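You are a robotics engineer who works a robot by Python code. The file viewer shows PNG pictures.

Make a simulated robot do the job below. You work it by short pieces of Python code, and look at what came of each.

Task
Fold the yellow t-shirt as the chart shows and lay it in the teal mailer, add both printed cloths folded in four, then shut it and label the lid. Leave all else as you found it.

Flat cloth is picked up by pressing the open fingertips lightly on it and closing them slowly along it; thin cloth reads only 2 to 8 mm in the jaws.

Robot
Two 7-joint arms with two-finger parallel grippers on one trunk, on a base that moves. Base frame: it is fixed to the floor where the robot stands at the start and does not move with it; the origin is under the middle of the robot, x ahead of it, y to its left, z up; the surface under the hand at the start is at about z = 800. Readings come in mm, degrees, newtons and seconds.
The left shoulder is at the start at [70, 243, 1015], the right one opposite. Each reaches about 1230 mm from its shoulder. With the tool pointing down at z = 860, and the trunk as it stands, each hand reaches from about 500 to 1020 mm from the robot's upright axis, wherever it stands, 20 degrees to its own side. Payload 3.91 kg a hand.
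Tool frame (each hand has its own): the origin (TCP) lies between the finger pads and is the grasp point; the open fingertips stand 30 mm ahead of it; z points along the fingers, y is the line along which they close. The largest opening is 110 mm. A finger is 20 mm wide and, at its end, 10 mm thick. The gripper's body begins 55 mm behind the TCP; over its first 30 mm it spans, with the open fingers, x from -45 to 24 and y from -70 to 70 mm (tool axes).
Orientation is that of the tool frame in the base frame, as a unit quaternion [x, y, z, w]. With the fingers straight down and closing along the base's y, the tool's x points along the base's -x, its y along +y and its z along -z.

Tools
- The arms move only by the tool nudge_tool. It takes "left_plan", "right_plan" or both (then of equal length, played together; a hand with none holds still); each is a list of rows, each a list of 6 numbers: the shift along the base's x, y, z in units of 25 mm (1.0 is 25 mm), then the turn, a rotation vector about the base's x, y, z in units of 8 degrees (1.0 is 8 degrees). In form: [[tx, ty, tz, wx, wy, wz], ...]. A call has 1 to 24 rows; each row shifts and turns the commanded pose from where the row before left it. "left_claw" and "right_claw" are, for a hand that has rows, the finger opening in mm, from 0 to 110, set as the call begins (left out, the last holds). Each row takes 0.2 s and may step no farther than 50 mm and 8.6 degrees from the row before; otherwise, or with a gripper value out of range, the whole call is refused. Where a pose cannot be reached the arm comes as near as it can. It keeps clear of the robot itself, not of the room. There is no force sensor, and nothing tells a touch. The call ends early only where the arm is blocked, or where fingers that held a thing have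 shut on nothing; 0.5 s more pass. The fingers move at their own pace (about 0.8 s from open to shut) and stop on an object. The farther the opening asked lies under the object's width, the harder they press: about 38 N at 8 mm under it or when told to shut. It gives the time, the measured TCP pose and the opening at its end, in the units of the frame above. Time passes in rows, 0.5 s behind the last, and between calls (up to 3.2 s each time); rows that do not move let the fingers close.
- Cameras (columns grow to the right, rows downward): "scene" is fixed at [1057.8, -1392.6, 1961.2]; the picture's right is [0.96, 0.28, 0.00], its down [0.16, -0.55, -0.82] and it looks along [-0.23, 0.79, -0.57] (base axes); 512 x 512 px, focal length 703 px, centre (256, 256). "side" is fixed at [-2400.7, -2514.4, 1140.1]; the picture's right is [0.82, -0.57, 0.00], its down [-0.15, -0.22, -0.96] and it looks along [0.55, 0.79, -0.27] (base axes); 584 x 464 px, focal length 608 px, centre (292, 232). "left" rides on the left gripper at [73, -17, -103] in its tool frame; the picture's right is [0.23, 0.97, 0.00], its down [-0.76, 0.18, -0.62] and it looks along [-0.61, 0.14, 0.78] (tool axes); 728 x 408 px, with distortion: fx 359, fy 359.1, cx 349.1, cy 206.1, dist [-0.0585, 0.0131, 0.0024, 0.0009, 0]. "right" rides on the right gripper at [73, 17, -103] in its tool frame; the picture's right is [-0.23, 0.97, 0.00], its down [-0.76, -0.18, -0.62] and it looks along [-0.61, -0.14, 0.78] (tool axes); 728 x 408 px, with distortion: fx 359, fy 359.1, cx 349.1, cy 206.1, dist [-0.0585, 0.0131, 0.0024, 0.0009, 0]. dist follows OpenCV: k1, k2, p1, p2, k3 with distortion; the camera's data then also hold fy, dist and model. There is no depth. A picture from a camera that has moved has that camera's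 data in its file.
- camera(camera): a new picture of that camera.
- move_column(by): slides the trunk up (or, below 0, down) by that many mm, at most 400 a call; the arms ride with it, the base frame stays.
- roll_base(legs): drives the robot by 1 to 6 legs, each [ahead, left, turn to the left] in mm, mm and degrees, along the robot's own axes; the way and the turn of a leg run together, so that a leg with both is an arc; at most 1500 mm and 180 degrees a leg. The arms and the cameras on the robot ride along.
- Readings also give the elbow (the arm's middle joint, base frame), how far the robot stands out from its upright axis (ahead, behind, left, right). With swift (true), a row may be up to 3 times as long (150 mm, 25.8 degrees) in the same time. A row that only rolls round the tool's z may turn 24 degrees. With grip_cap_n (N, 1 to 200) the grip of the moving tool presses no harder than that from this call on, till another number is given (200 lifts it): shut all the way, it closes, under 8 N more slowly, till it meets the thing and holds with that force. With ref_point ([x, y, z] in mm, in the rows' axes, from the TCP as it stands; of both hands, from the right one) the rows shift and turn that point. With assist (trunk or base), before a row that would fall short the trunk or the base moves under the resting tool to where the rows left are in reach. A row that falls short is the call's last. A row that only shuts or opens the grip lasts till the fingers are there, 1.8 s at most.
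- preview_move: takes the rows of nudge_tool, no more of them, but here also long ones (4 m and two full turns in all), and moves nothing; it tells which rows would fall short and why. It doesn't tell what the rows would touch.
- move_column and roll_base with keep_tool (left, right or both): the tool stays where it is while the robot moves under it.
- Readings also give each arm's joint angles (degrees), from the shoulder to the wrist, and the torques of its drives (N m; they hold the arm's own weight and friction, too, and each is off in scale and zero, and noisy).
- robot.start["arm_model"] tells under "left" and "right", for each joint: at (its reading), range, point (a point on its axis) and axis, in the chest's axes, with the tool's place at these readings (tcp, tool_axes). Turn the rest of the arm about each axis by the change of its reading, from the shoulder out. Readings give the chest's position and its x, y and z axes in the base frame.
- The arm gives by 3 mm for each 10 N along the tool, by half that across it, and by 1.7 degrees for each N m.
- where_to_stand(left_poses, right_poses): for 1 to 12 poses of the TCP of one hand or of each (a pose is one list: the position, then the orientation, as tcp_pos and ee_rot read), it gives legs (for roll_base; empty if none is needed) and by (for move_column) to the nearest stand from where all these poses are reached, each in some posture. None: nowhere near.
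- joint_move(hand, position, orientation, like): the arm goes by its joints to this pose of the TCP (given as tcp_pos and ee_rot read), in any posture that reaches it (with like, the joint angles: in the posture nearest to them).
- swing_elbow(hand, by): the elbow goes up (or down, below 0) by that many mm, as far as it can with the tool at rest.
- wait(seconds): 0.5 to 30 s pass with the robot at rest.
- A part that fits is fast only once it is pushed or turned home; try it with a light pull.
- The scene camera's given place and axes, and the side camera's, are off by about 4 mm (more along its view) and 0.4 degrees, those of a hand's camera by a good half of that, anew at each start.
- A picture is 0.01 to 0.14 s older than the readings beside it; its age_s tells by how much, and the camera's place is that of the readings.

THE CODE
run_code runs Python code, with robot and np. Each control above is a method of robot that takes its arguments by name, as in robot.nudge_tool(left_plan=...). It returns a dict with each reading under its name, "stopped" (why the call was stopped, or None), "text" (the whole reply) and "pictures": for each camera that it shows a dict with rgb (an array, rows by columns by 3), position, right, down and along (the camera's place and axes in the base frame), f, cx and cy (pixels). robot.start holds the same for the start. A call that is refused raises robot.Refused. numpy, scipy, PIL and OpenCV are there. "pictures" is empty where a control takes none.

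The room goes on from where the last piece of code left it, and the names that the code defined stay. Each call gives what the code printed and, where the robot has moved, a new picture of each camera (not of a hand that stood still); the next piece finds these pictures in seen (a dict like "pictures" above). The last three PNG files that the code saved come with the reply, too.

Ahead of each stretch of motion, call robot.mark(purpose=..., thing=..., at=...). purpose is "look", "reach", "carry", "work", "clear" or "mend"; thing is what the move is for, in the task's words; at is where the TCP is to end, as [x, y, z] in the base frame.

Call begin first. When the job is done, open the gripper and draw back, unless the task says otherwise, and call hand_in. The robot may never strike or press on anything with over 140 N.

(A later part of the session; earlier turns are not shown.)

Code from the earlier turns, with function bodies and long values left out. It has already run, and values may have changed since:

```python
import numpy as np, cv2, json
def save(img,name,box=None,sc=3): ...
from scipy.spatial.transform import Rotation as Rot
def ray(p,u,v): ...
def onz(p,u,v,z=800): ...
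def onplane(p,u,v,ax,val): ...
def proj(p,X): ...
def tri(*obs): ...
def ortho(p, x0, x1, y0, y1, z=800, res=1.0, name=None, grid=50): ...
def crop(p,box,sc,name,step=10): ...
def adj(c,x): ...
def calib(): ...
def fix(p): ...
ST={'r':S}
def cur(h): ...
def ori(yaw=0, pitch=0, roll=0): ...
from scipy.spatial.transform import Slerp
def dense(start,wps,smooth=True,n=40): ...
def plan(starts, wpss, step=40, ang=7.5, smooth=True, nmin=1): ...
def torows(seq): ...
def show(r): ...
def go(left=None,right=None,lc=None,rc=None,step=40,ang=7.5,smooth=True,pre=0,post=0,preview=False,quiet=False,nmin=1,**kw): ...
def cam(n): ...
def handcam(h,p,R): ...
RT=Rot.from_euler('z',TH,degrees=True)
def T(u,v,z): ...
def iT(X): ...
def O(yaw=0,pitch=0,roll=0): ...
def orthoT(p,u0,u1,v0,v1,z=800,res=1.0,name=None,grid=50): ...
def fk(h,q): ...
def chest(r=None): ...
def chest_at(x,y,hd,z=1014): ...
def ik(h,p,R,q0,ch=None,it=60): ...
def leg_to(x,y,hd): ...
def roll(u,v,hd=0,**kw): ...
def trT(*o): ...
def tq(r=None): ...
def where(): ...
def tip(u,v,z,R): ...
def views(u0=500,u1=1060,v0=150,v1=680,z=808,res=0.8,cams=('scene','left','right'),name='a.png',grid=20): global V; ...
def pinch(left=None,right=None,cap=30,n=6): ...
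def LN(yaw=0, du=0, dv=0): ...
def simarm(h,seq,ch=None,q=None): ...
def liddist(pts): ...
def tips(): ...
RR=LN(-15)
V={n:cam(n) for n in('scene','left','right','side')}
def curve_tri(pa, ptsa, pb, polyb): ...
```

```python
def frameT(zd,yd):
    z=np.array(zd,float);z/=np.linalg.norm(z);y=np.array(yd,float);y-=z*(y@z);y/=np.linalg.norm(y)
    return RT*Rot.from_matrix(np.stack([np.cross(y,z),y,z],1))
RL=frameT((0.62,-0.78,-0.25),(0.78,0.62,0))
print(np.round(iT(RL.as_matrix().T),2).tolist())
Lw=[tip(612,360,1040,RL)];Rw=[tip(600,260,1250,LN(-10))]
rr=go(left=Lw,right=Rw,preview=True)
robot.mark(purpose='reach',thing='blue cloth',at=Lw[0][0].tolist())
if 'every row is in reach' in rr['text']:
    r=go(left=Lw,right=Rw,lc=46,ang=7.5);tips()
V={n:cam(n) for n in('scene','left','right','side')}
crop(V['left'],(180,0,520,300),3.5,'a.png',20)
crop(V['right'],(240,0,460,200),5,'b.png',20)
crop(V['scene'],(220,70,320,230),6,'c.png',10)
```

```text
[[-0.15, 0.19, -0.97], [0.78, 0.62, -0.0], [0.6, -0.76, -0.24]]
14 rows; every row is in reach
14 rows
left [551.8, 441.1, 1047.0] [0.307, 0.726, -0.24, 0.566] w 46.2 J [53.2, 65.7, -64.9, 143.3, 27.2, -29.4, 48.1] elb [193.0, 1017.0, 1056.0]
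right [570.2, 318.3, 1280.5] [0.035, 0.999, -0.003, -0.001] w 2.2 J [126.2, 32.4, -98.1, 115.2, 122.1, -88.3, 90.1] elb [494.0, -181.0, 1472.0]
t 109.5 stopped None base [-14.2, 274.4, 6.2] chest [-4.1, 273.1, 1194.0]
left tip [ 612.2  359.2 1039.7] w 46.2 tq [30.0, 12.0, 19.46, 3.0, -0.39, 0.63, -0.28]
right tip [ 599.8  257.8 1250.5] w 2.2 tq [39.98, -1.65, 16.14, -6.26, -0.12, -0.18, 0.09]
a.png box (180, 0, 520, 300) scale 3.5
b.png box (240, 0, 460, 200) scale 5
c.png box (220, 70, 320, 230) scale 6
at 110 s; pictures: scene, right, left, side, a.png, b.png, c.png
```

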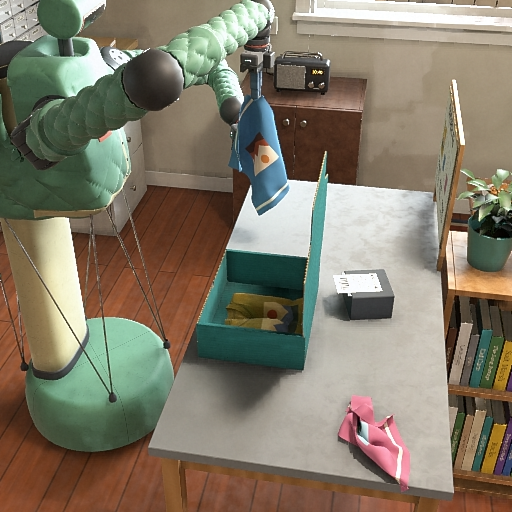

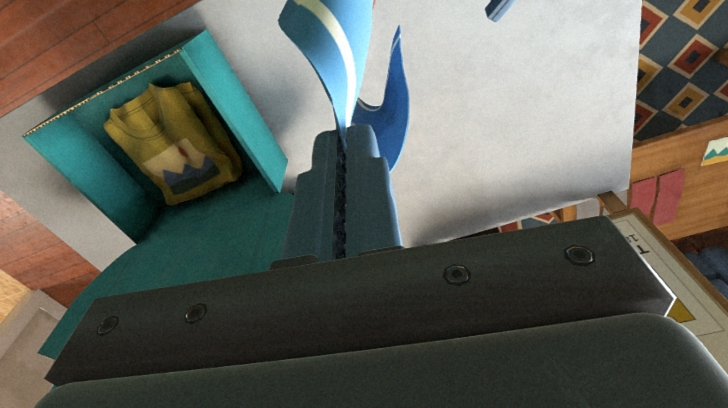

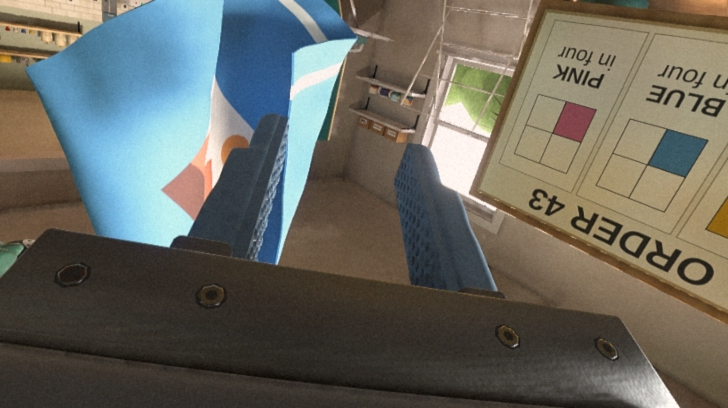

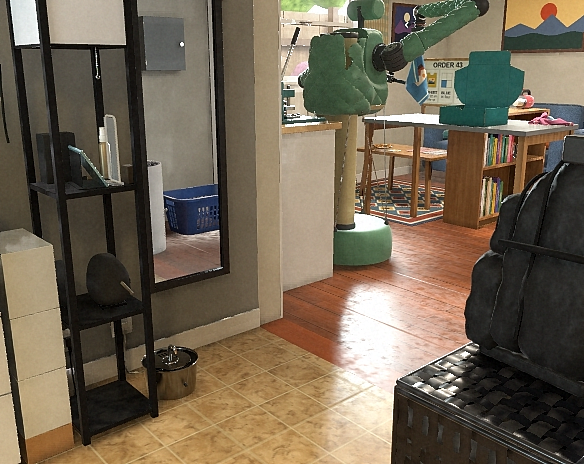

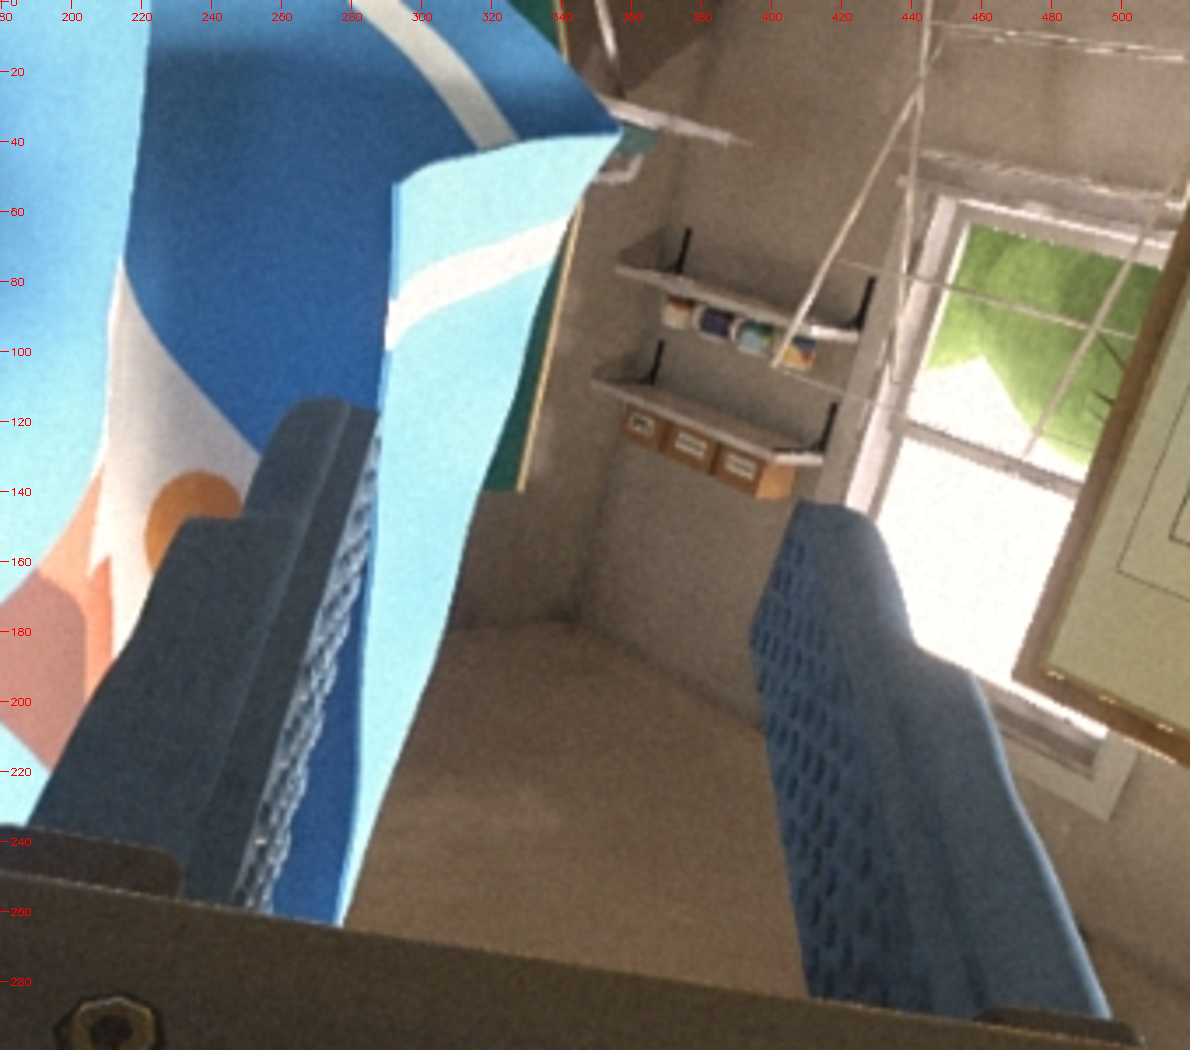

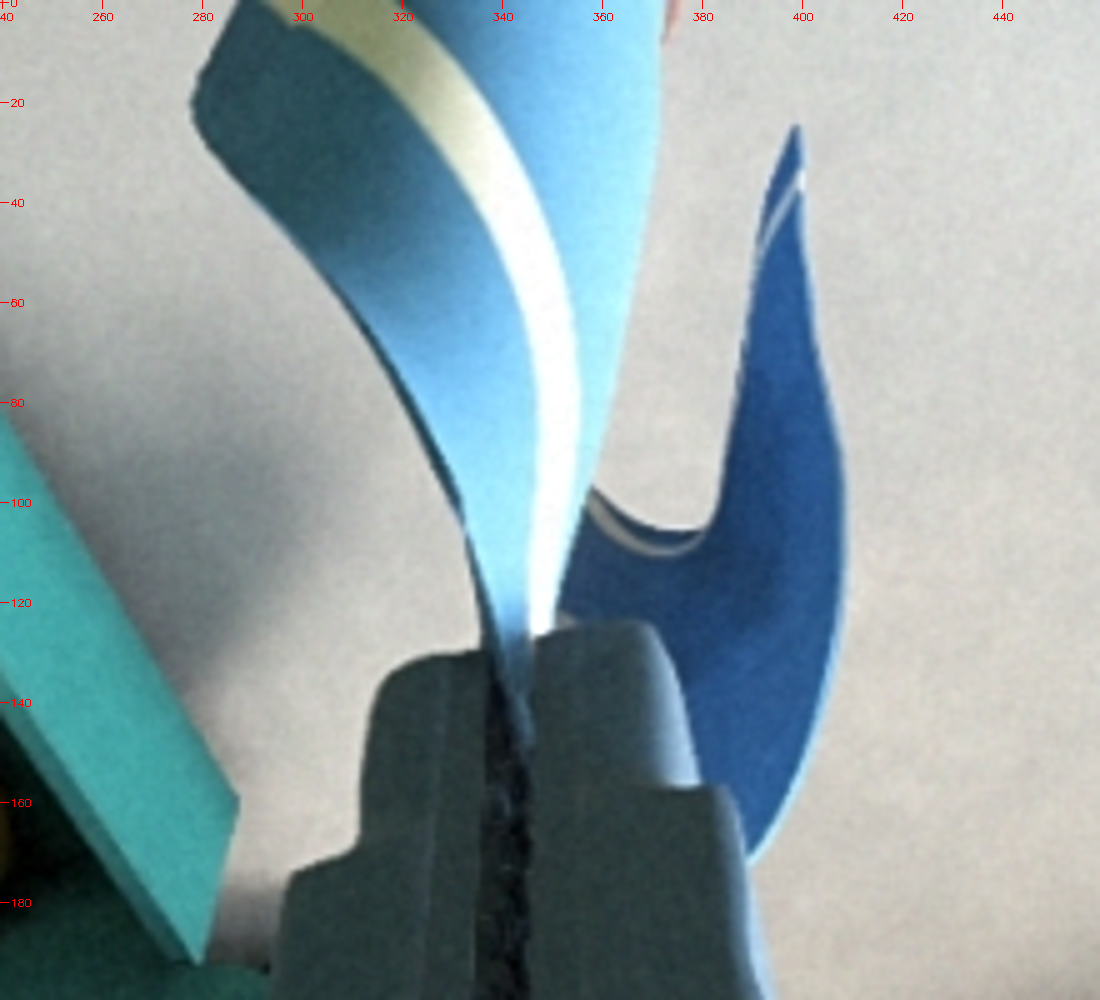

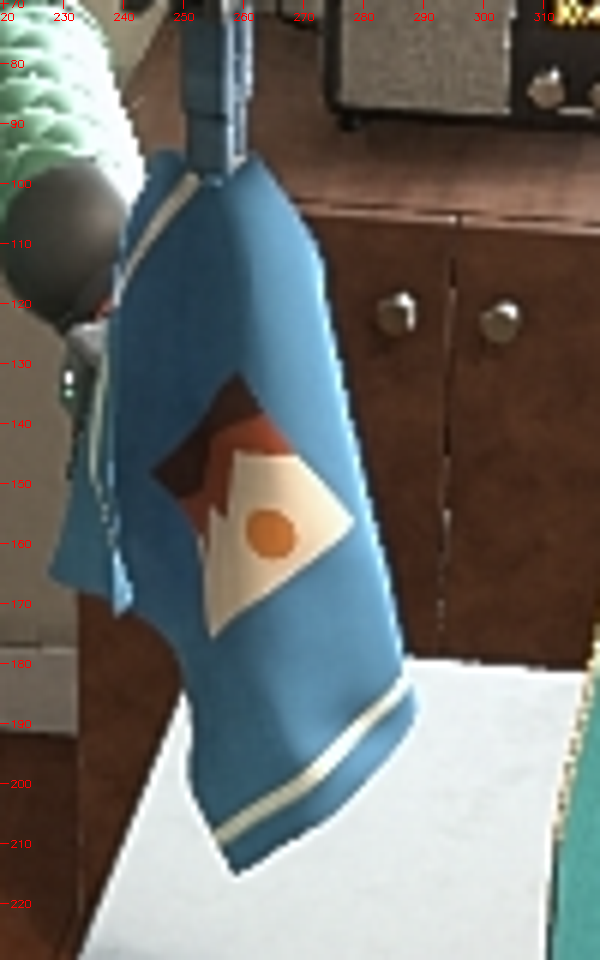

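```python
V={n:cam(n) for n in('scene','left','right')}
crop(V['left'],(200,0,440,200),5,'a.png',10)
crop(V['right'],(300,0,460,180),6,'b.png',10)
print('corner (old px)',trT((V['left'],292,52),(V['right'],399,24.5)))
```

```text
a.png box (200, 0, 440, 200) scale 5
b.png box (300, 0, 460, 180) scale 6
corner (old px) (array([ 616.3,  299.6, 1009.4]), [0.9, 0.9])
at 112 s; pictures: a.png, b.png
```

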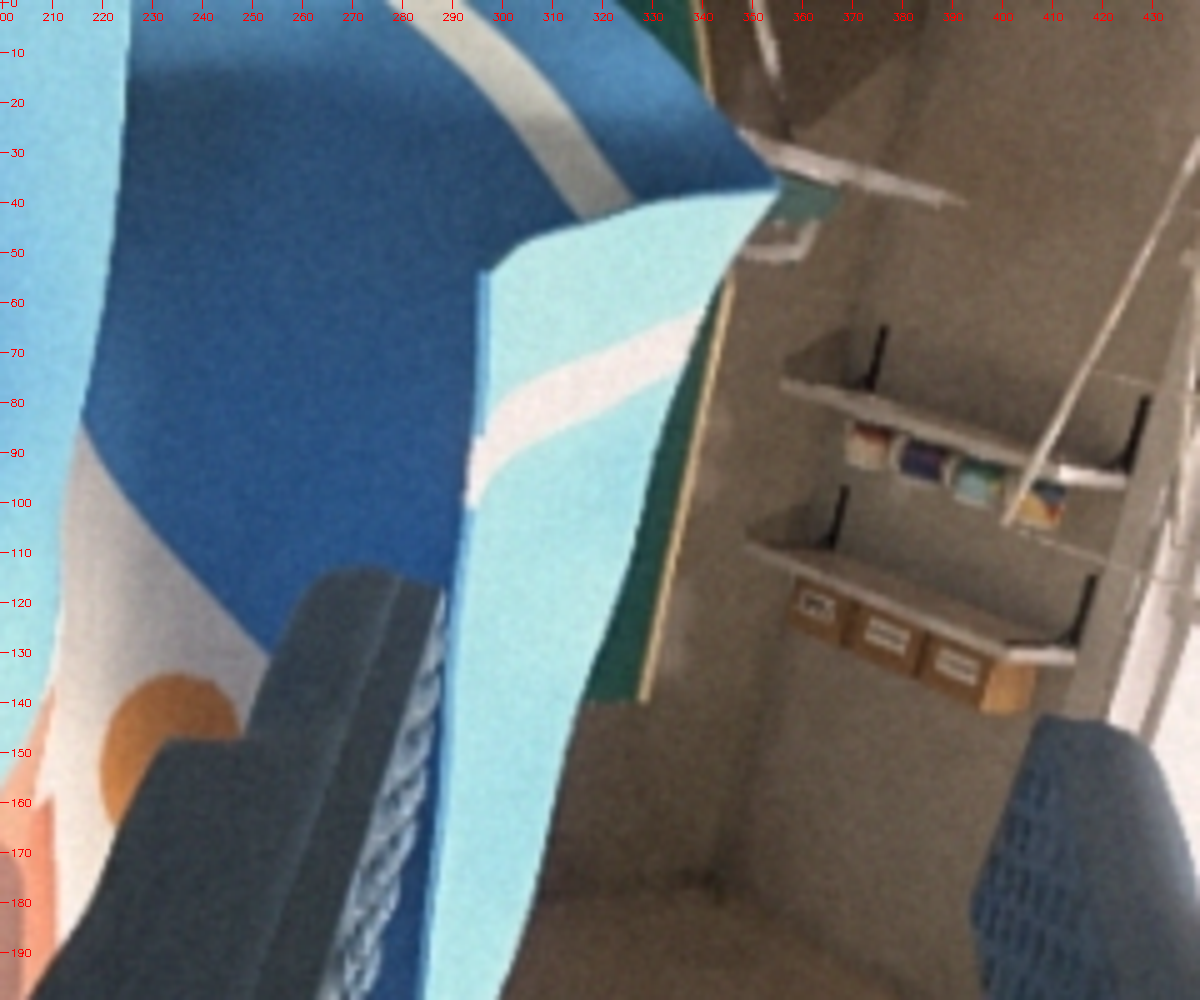

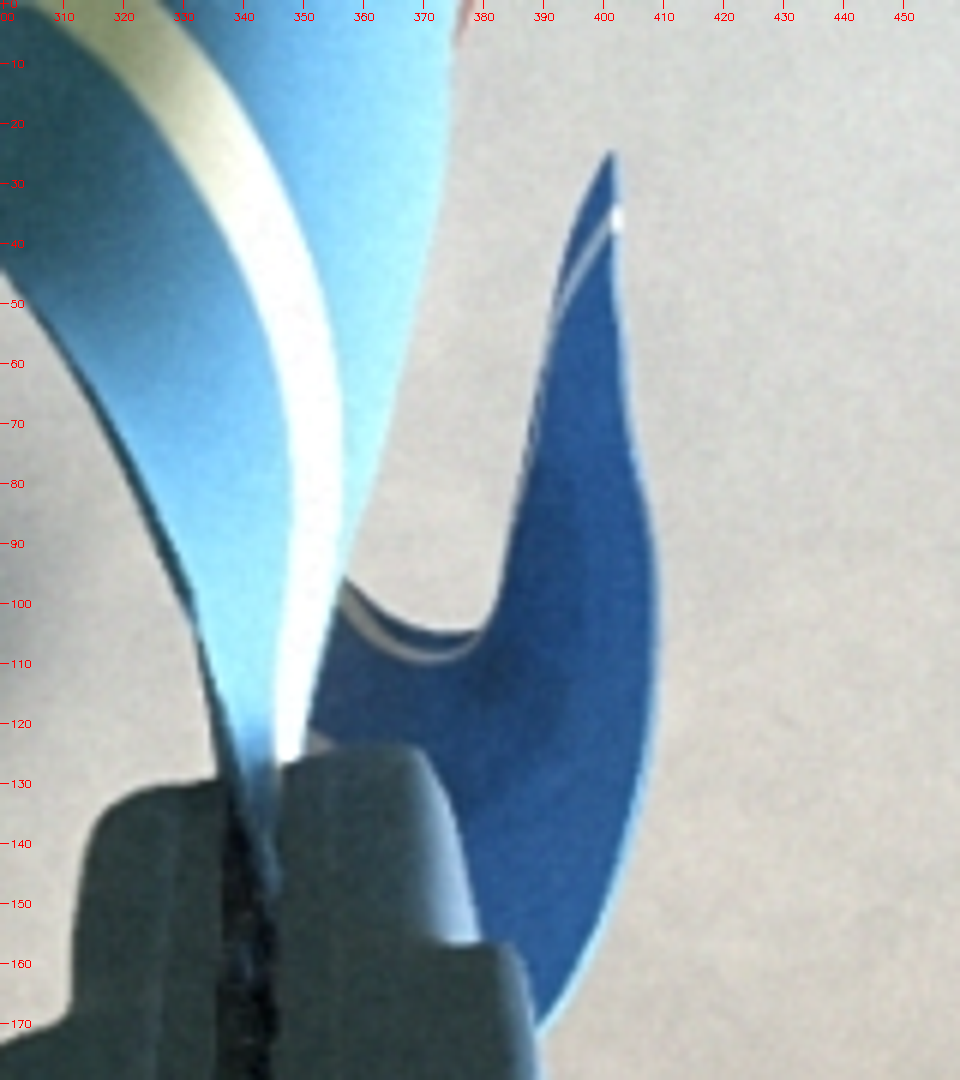

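```python
print('corner',trT((V['left'],295.5,53.5),(V['right'],401.5,24.5)))
print('stripe',trT((V['left'],294,94),(V['right'],402.3,36)))
curve_tri(V['left'],[(304,48),(315,44),(330,39.5),(345,38)],V['right'],[(401.5,24.5),(395,36),(391,55),(387,75),(383,98),(378,105)])
curve_tri(V['left'],[(290,125),(287,160),(284,198)],V['right'],[(401.5,24.5),(403,45),(405,68),(409,95),(408,120),(401,148)])
print('wing bulge',trT((V['left'],27,67),(V['scene'],228,165)))
```

```text
corner (array([ 617.2,  301.8, 1009.6]), [1.0, 1.0])
stripe (array([ 622.3,  298.7, 1030.2]), [0.8, 0.8])
(304, 48) [ 626.4  293.3 1006.3] [0.0, 0.0]
(315, 44) [ 637.7  286.9 1003.2] [0.0, 0.0]
(330, 39.5) [655.6 276.9 998.9] [0.0, 0.0]
(345, 38) [676.8 265.4 995.6] [0.1, 0.1]
(290, 125) [ 623.1  297.4 1047.5] [0.1, 0.1]
(287, 160) [ 626.8  294.7 1069.5] [0.1, 0.1]
(284, 198) [ 631.9  291.1 1097. ] [0.0, 0.0]
wing bulge (array([ 513.5,  272.3, 1032.6]), [2.5, 2.5])
at 112 s; pictures: none, as the robot has not moved
```

```python
Lw=[tip(617,322,1030,RL),tip(641,287,1020,RL)]
robot.mark(purpose='reach',thing='blue cloth',at=Lw[-1][0].tolist())
r=go(left=Lw,step=[22,16],quiet=True);print(r['stopped'])
p=cam('left');crop(p,(200,40,500,260),4,'a.png',10)
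p2=cam('right');crop(p2,(300,0,520,180),5,'b.png',10);tips()
```

```text
None
a.png box (200, 40, 500, 260) scale 4
b.png box (300, 0, 520, 180) scale 5
left tip [ 641.3  286.5 1019.6] w 46.2 tq [34.92, 9.2, 20.47, 4.19, -0.65, 0.49, -0.24]
right tip [ 599.9  257.7 1250.7] w 2.2 tq [40.03, -2.72, 16.12, -6.75, -0.16, -0.13, 0.09]
at 114 s; pictures: scene, left, side, a.png, b.png
```

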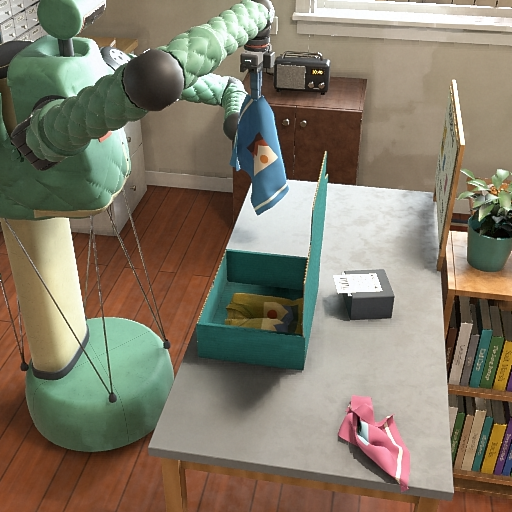

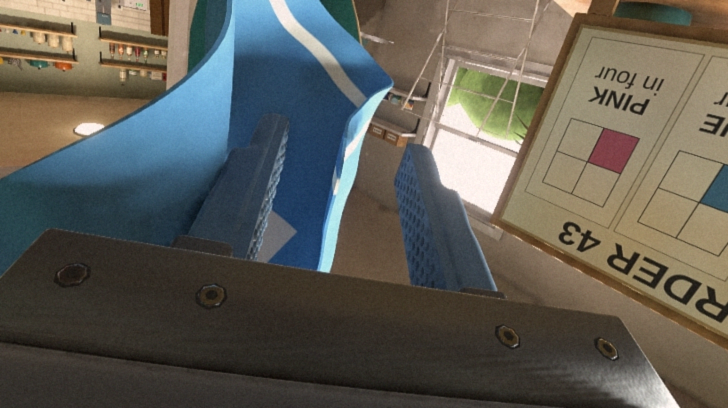

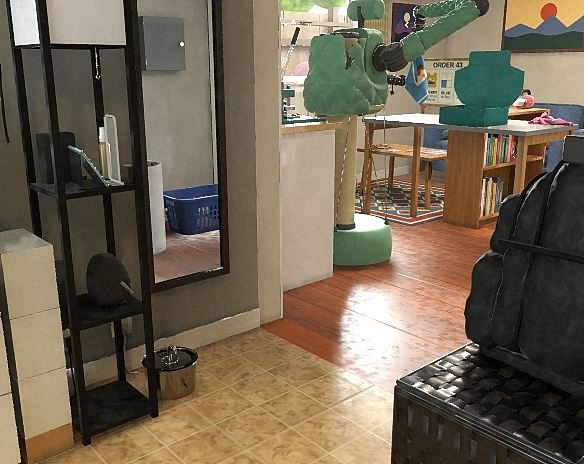

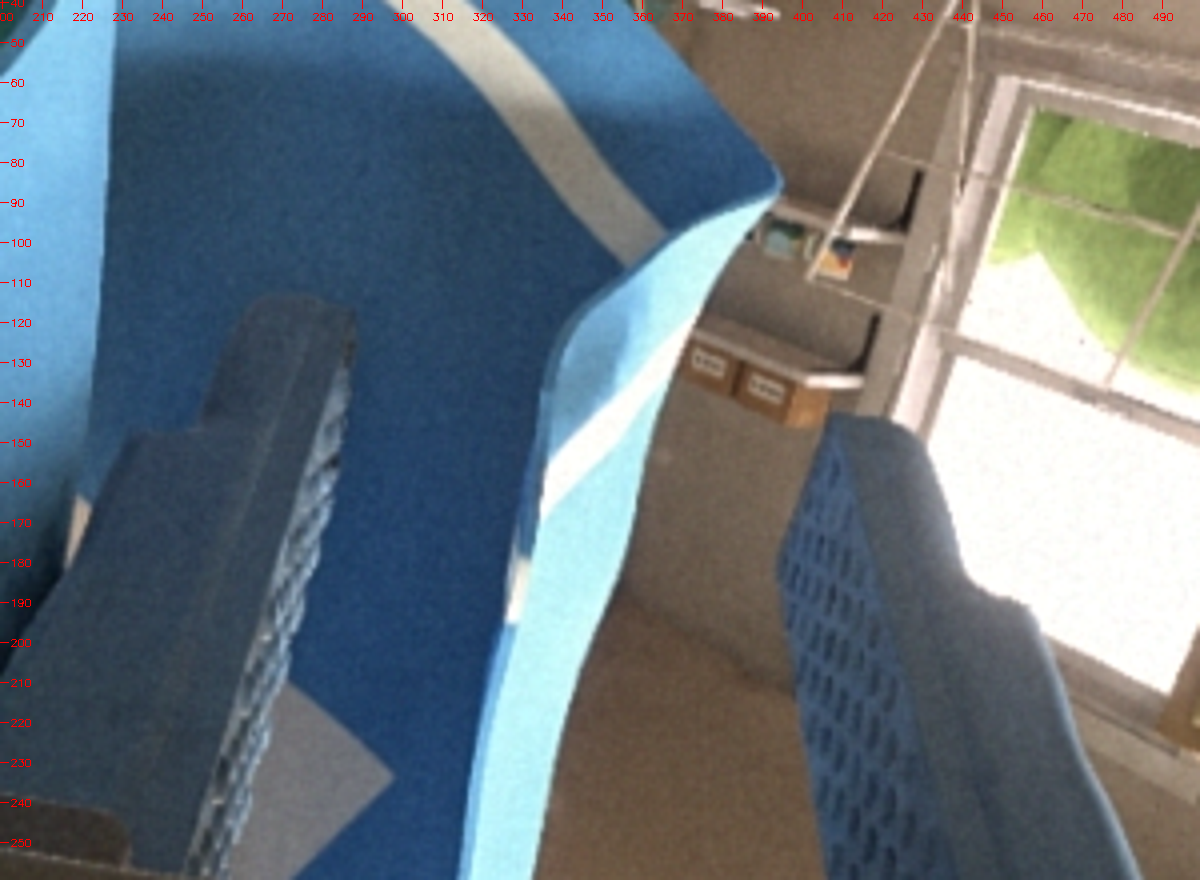

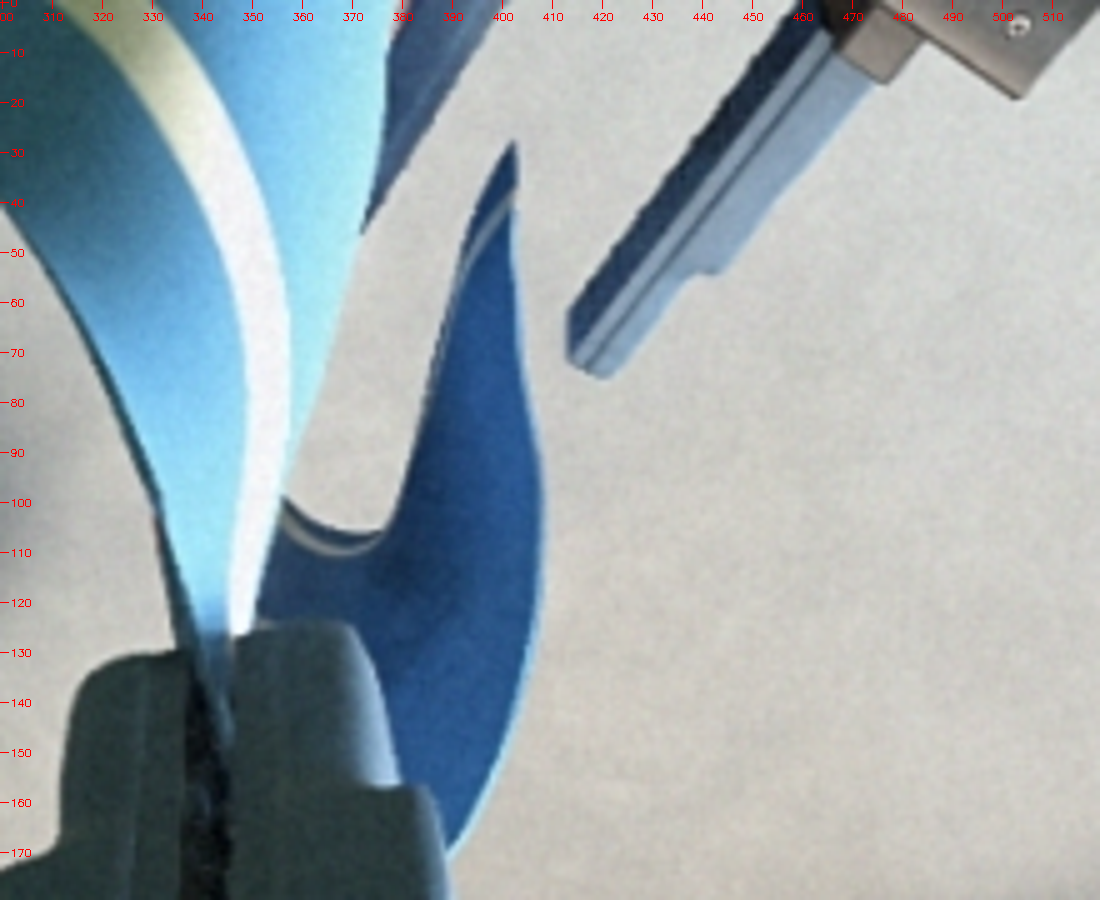

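```python
pinch(left=1,n=5)
Rw=[tip(590,270,1235,LN(25,0,6)),tip(570,282,1190,LN(60,-3,13)),tip(555,290,1130,LN(90,-6,20))]
def rel(w,th,du,d=228):
    p=iT(w[0]+30*w[1].as_matrix()[:,2]);d2=np.sqrt(d*d-du*du);return p+[du,d2*np.sin(np.radians(th)),-d2*np.cos(np.radians(th))]
RLf=LN(-90,-6,-15);sl=Slerp([0,1],Rot.concatenate([cur('left')[1],RLf]))
Lw=[tip(*rel(Rw[0],33,28),sl(0.33)),tip(*rel(Rw[1],62,14),sl(0.67)),tip(*rel(Rw[2],90,0,232),RLf)]
robot.mark(purpose='work',thing='blue cloth',at=Lw[-1][0].tolist())
rr=go(left=Lw,right=Rw,preview=True)
if ST['r']['left_grip_width']>0.3 and 'every row is in reach' in rr['text']:
    r=go(left=Lw,right=Rw,step=35,grip_cap_n=200);tips()
V={n:cam(n) for n in('scene','left','right','side')}
crop(V['scene'],(200,70,320,230),6,'c.png',10)
crop(V['side'],(370,20,460,120),9,'b.png',10)
```

```text
pinch None 1.8 2.2
14 rows; every row is in reach
14 rows
left [500.2, 584.7, 1158.8] [0.659, 0.739, -0.126, 0.064] w 1.8 J [97.8, 67.7, -78.9, 130.0, 115.5, -90.5, -24.2] elb [215.0, 1027.0, 1235.0]
right [525.4, 335.6, 1158.1] [0.722, -0.667, -0.166, -0.078] w 2.2 J [100.5, 38.9, -83.0, 126.6, 110.6, -75.6, -0.1] elb [547.0, -228.0, 1280.0]
t 121.3 stopped None base [-14.2, 274.4, 6.2] chest [-3.6, 273.1, 1194.2]
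left tip [ 554.7  522.3 1130. ] w 1.8 tq [34.45, -3.05, 21.88, -4.18, 0.07, 0.23, -0.28]
right tip [ 554.1  290.2 1130.1] w 2.2 tq [41.26, -0.02, 16.62, -2.51, 0.0, 0.03, 0.04]
c.png box (200, 70, 320, 230) scale 6
b.png box (370, 20, 460, 120) scale 9
at 121 s; pictures: scene, right, left, side, c.png, b.png
```

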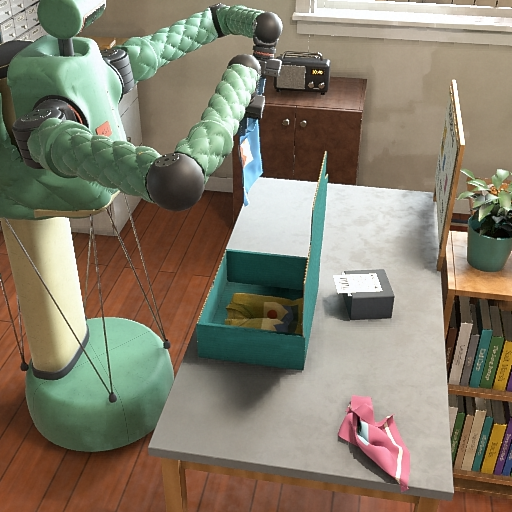

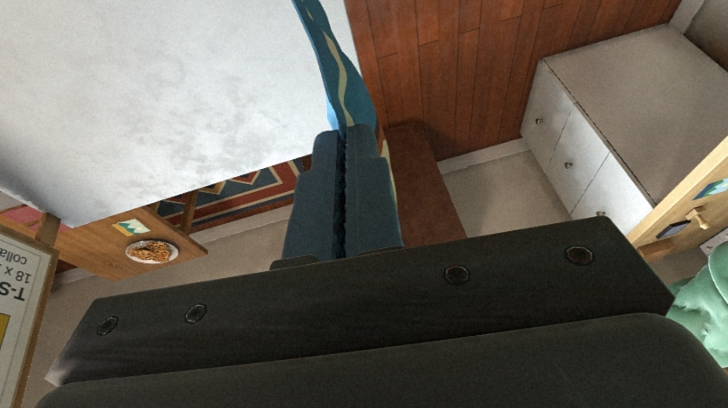

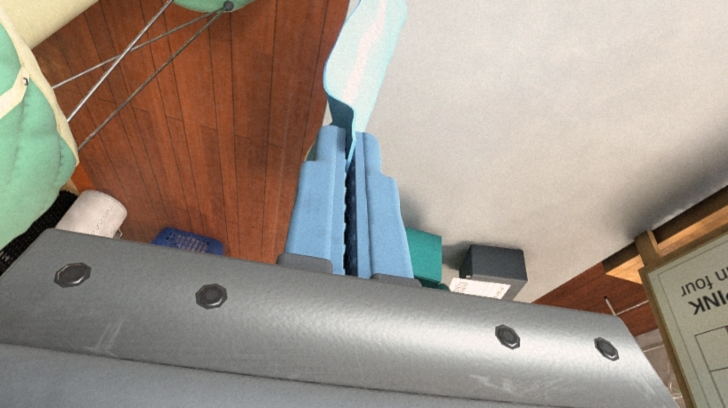

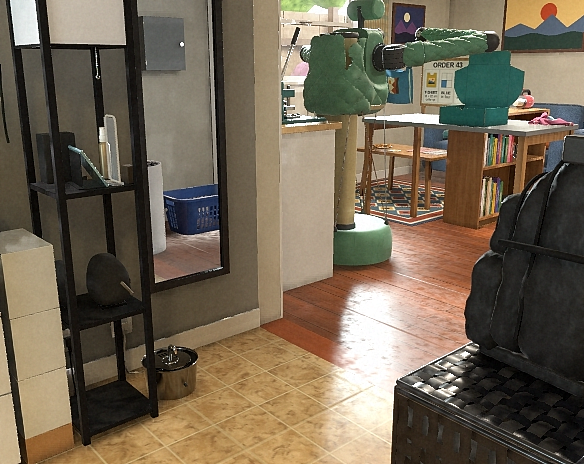

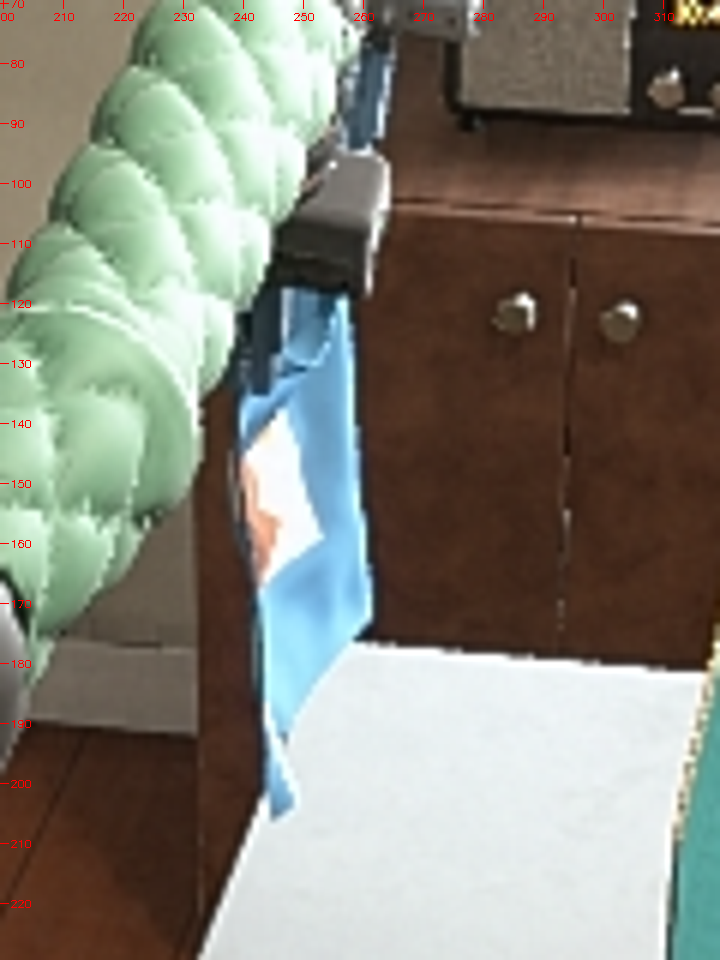

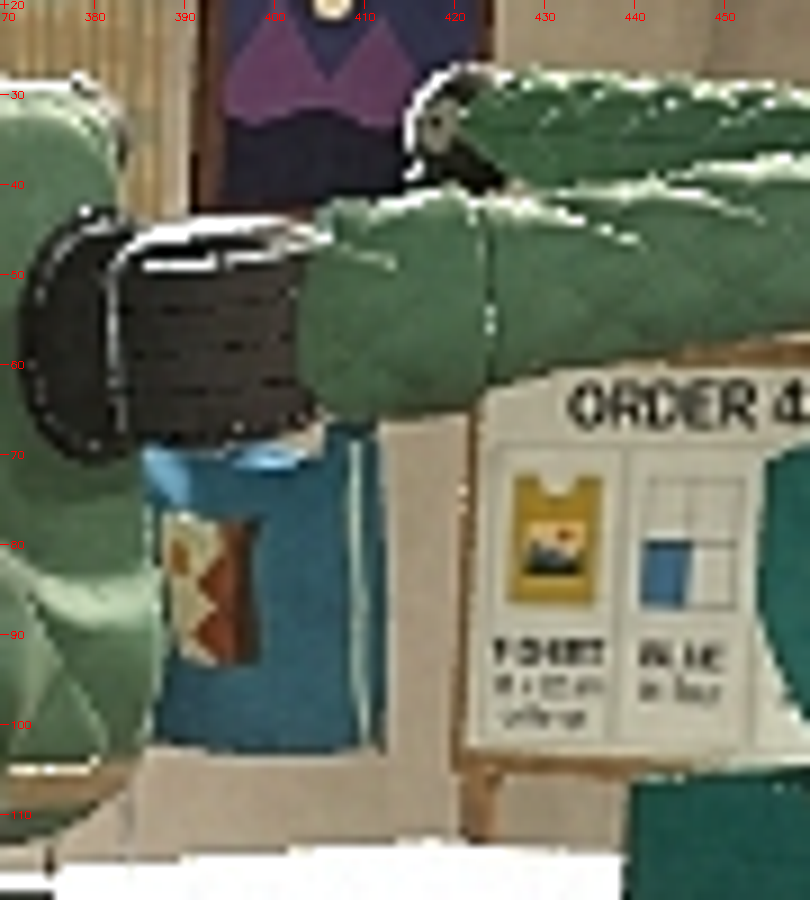

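```python
print('right bottom',trT((V['scene'],246,205.5),(V['side'],412,103)))
print('left bottom on u=575',[iT(onplane({**V['scene'],**{k:iT(V['scene'][k]) for k in('position','right','down','along')}},261.5,174,0,u)) for u in ()])
def onu(p,a,b,u):
    q={**p,**{k:iT(p[k]) for k in('position','right','down','along')}};return onplane(q,a,b,0,u)
def onv(p,a,b,v):
    q={**p,**{k:iT(p[k]) for k in('position','right','down','along')}};return onplane(q,a,b,1,v)
for v in(520,535,550):print(v,onv(V['scene'],261.3,174,v))
for v in(250,265,280):print(v,onv(V['scene'],246,205.5,v))
print('side', onu(V['side'],412,103,554),onu(V['side'],411.5,68,554),onu(V['side'],395,71,554))
print(proj(V['side'],[T(554,290,1130)]))
```

```text
right bottom (array([566.2, 282.5, 893.8]), [2.3, 2.3])
left bottom on u=575 []
520 [570.7 520.  878.5]
535 [568.1 535.  870.4]
550 [565.6 550.  862.3]
250 [572.1 250.  916. ]
265 [569.1 265.  907. ]
280 [566.2 280.  898. ]
side [554.  271.3 892.9] [ 554.   289.7 1110.6] [ 554.   423.9 1090.9]
[[411.6  64.8]]
at 121 s; pictures: none, as the robot has not moved
```

```python
arc=[(506,1050,300,-10,16),(512,980,305,-10,14),(600,942,310,-6,12),(690,908,315,-2,10),(752,892,315,0,10)]
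Rw=[tip(u,v,z,LN(90,d,dv)) for u,z,v,d,dv in arc];Lw=[tip(u,v+240,z,LN(-90,d,-12)) for u,z,v,d,dv in arc]
seq=plan({h:cur(h) for h in('left','right')},{'left':Lw,'right':Rw})
for h in seq:
    o=simarm(h,seq[h]);print(h,[round(liddist(x[2])) for x in o],max(x[0][3] for x in o))
rr=go(left=Lw,right=Rw,step=[35,30,28,26,22],preview=True)
if 'every row is in reach' in rr['text']:
    robot.mark(purpose='work',thing='blue cloth',at=Rw[-1][0].tolist())
    r=go(left=Lw,right=Rw,step=[35,30,28,26,22]);tips()
views(u0=490,u1=850,v0=240,v1=620,z=802,res=0.6,grid=20)
```

```text
left [540, 541, 537, 527, 519, 513, 498, 484, 475, 468, 462, 457] 135.11258469234565
right [264, 270, 268, 261, 255, 247, 226, 197, 171, 146, 120, 94] 130.1651999735235
15 rows; every row is in reach
15 rows
left [690.6, 634.3, 920.1] [0.665, 0.74, -0.071, 0.076] w 1.8 J [82.6, 58.7, -89.3, 108.7, 91.9, -76.6, -40.8] elb [294.0, 991.0, 1155.0]
right [717.0, 385.5, 920.8] [0.74, -0.667, -0.066, -0.056] w 2.2 J [89.7, 28.1, -98.1, 103.0, 90.3, -72.1, -15.5] elb [596.0, -133.0, 1187.0]
t 126.8 stopped None base [-14.2, 274.5, 6.2] chest [-1.3, 274.0, 1193.9]
left tip [752.  553.7 890.7] w 1.8 tq [46.77, 2.57, 26.83, 0.24, -0.08, 0.2, -0.24]
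right tip [752.7 314.9 891.2] w 2.2 tq [49.97, 1.9, 18.97, 1.85, -0.3, 0.0, 0.0]
at 127 s; pictures: scene, right, left, side, a.png
```

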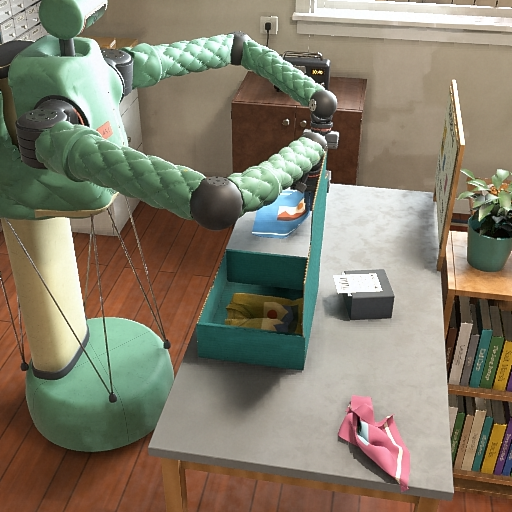

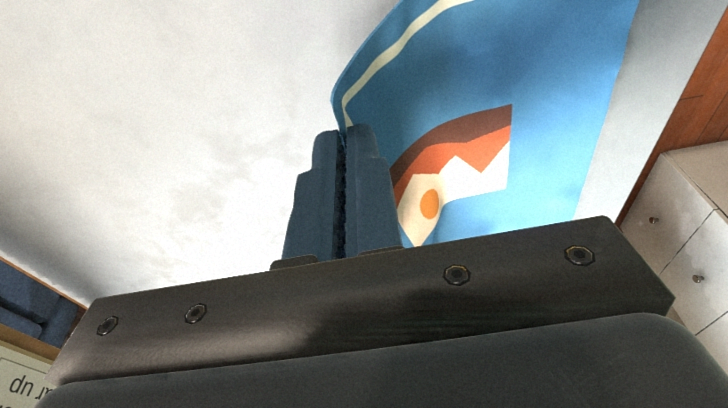

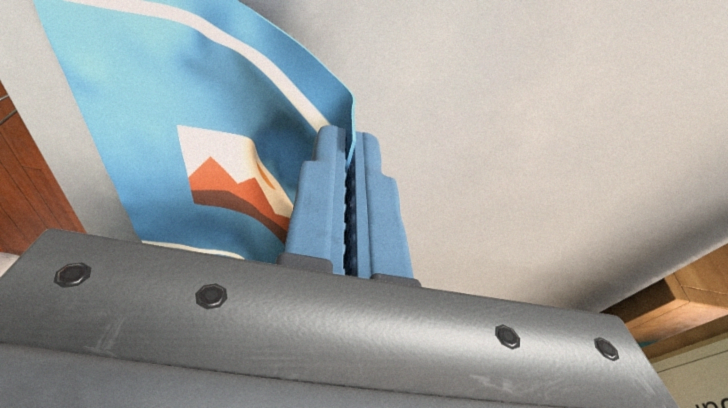

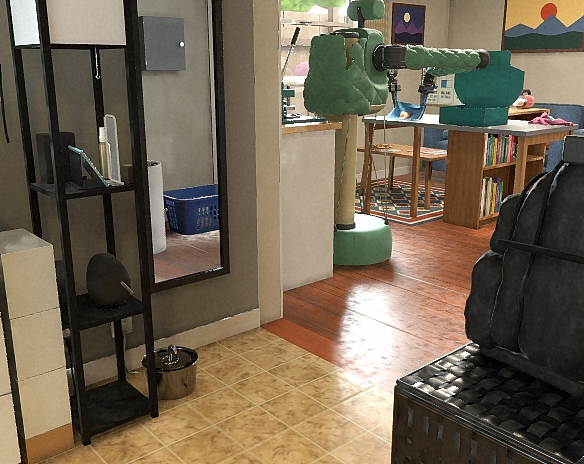

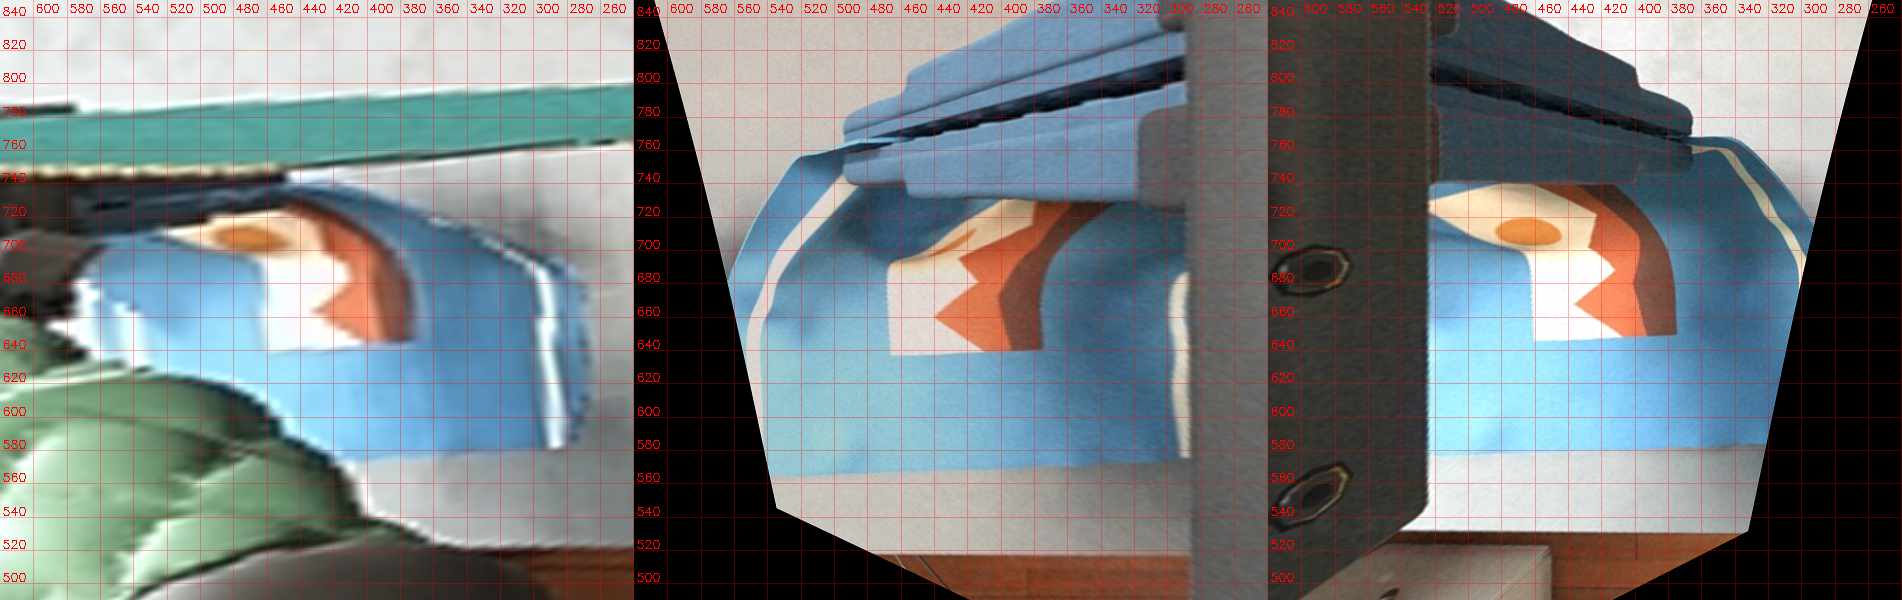

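```python
arc=[(748,872,302,6),(700,890,298,18),(645,866,297,30),(606,821,297,40)]
Rw=[tip(u,v,z,LN(90,d,10)) for u,z,v,d in arc];Lw=[tip(u-s,559,z,LN(-90,d,-10)) for (u,z,v,d),s in zip(arc,(5,10,13,14))]
rr=go(left=Lw,right=Rw,step=22,ang=5,preview=True)
if 'every row is in reach' in rr['text']:
    robot.mark(purpose='work',thing='blue cloth',at=Rw[-1][0].tolist())
    r=go(left=Lw,right=Rw,step=22,ang=5);tips()
views(u0=490,u1=850,v0=240,v1=620,z=804,res=0.6,grid=20)
```

```text
11 rows; every row is in reach
11 rows
left [512.0, 618.9, 844.8] [0.651, 0.673, 0.197, 0.29] w 1.8 J [65.9, 76.1, -95.5, 140.7, 24.0, -55.6, -9.4] elb [127.0, 1047.0, 1124.0]
right [553.0, 351.7, 843.9] [0.716, -0.602, 0.166, -0.312] w 2.2 J [83.9, 30.0, -112.5, 133.2, 25.5, -79.9, 22.5] elb [585.0, -153.0, 1129.0]
t 129.8 stopped None base [-14.2, 274.5, 6.2] chest [-4.6, 273.8, 1193.8]
left tip [591.9 557.6 822.2] w 1.8 tq [26.6, 11.22, 18.19, 3.19, -0.75, -0.44, -0.31]
right tip [605.3 298.5 821.4] w 2.2 tq [41.38, 4.94, 14.33, 5.91, -0.47, -1.14, 0.05]
at 130 s; pictures: scene, right, left, side, a.png
```

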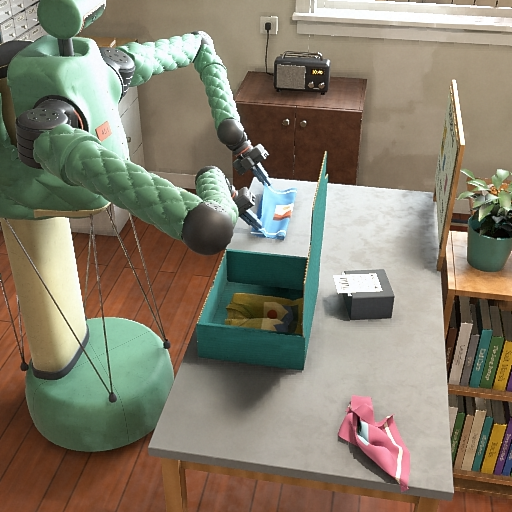

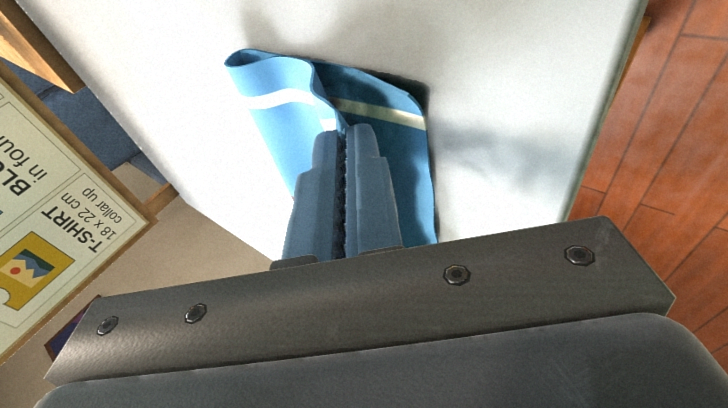

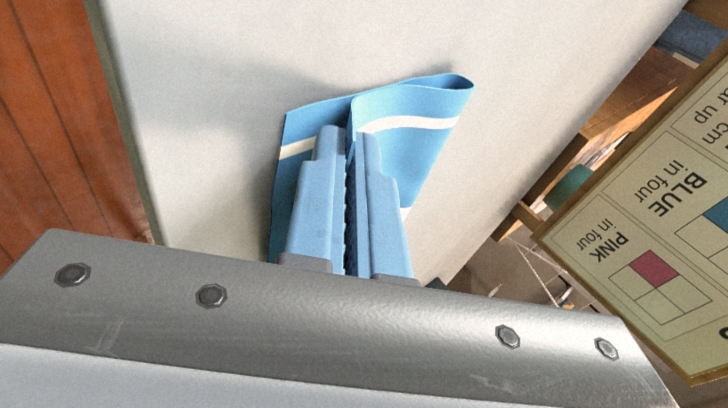

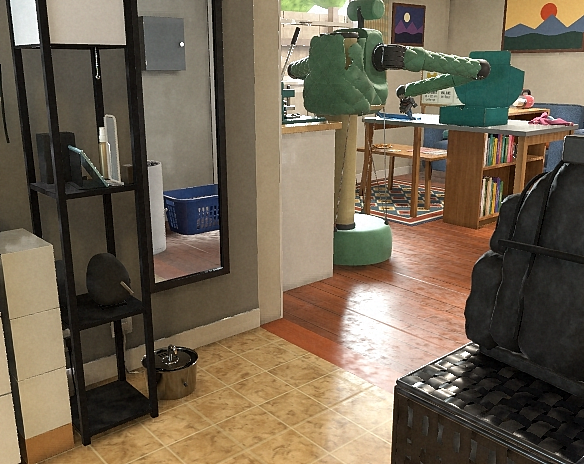

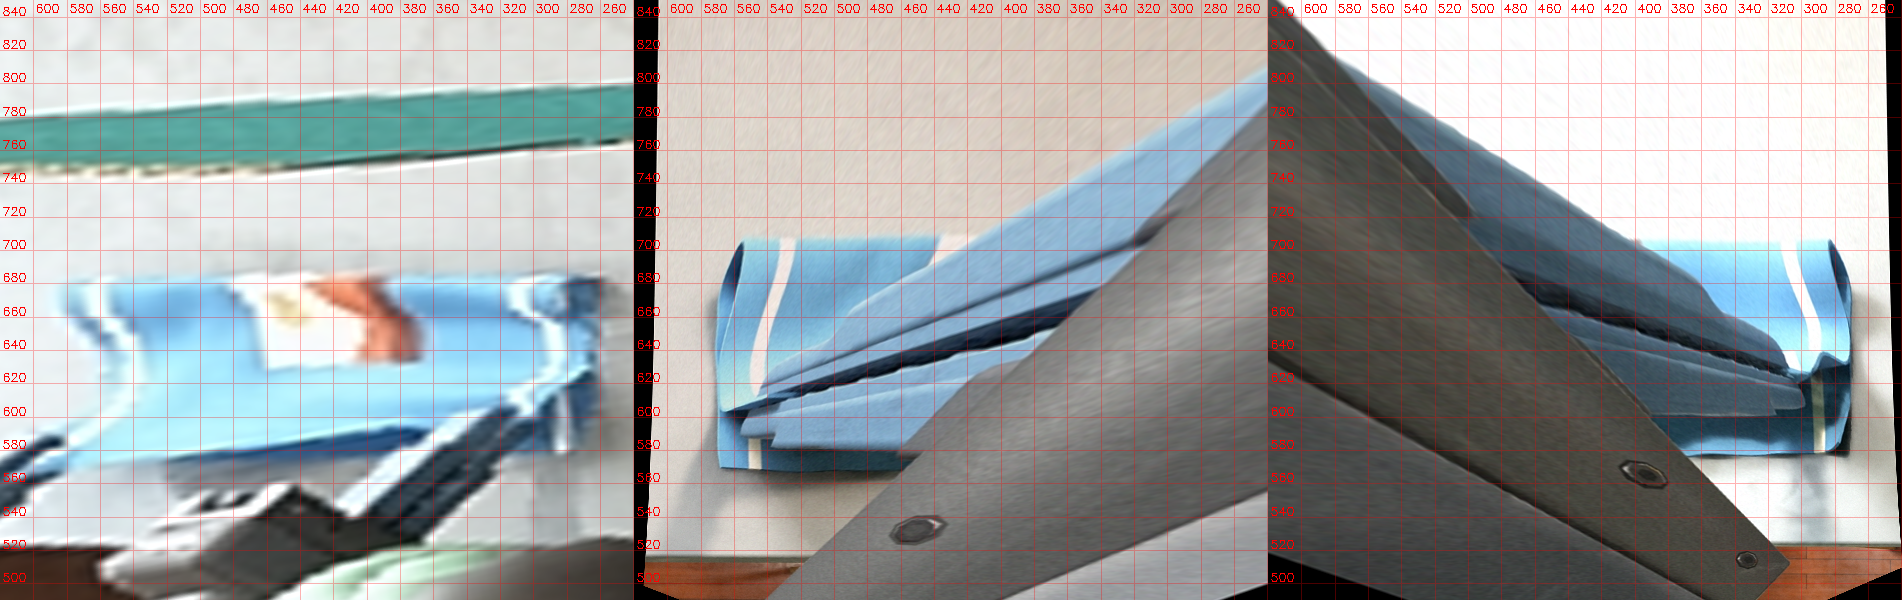

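```python
RL,RR=LN(-90,40,-10),LN(90,40,10)
robot.mark(purpose='clear',thing='blue cloth',at=tip(575,295,870,RR)[0].tolist())
r=go(left=[tip(588,559,825,RL)],right=[tip(600,297,824,RR)],lc=28,rc=28,nmin=3,quiet=True)
robot.mark(purpose='reach',thing='blue cloth',at=T(632,295,832).tolist())
Lw=[tip(570,565,850,LN(-90,32,-12)),tip(590,590,950,LN(-90,12,-30)),tip(620,600,1060,LN(-90,0,-50))]
Rw=[tip(580,295,850,LN(88,32,10)),tip(600,295,880,LN(50,14,4)),tip(625,296,870,LN(0))]
r=go(left=Lw,right=Rw,step=[20,35,35],lc=46,rc=40);tips()
views(u0=520,u1=760,v0=230,v1=610,z=804,res=0.45,grid=20,cams=('scene','right'))
```

```text
15 rows
left [553.0, 684.0, 1079.6] [0.607, 0.673, -0.283, 0.314] w 45.8 J [83.6, 82.0, -81.6, 120.2, 132.3, -63.4, -61.6] elb [87.0, 1058.0, 1189.0]
right [591.2, 358.9, 900.5] [-0.049, 0.999, -0.001, -0.004] w 40.2 J [77.0, 29.3, -87.4, 117.6, 78.2, -91.8, 88.1] elb [581.0, -146.0, 1088.0]
t 134.4 stopped None base [-14.2, 274.4, 6.2] chest [-4.0, 274.9, 1195.1]
left tip [ 620.4  600.5 1060.3] w 45.8 tq [27.28, 2.63, 24.97, -1.18, 0.48, 0.45, -0.25]
right tip [624.7 296.2 870.5] w 40.2 tq [45.49, 2.95, 17.13, 5.08, -0.29, -0.03, 0.04]
at 134 s; pictures: scene, right, left, side, a.png
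```

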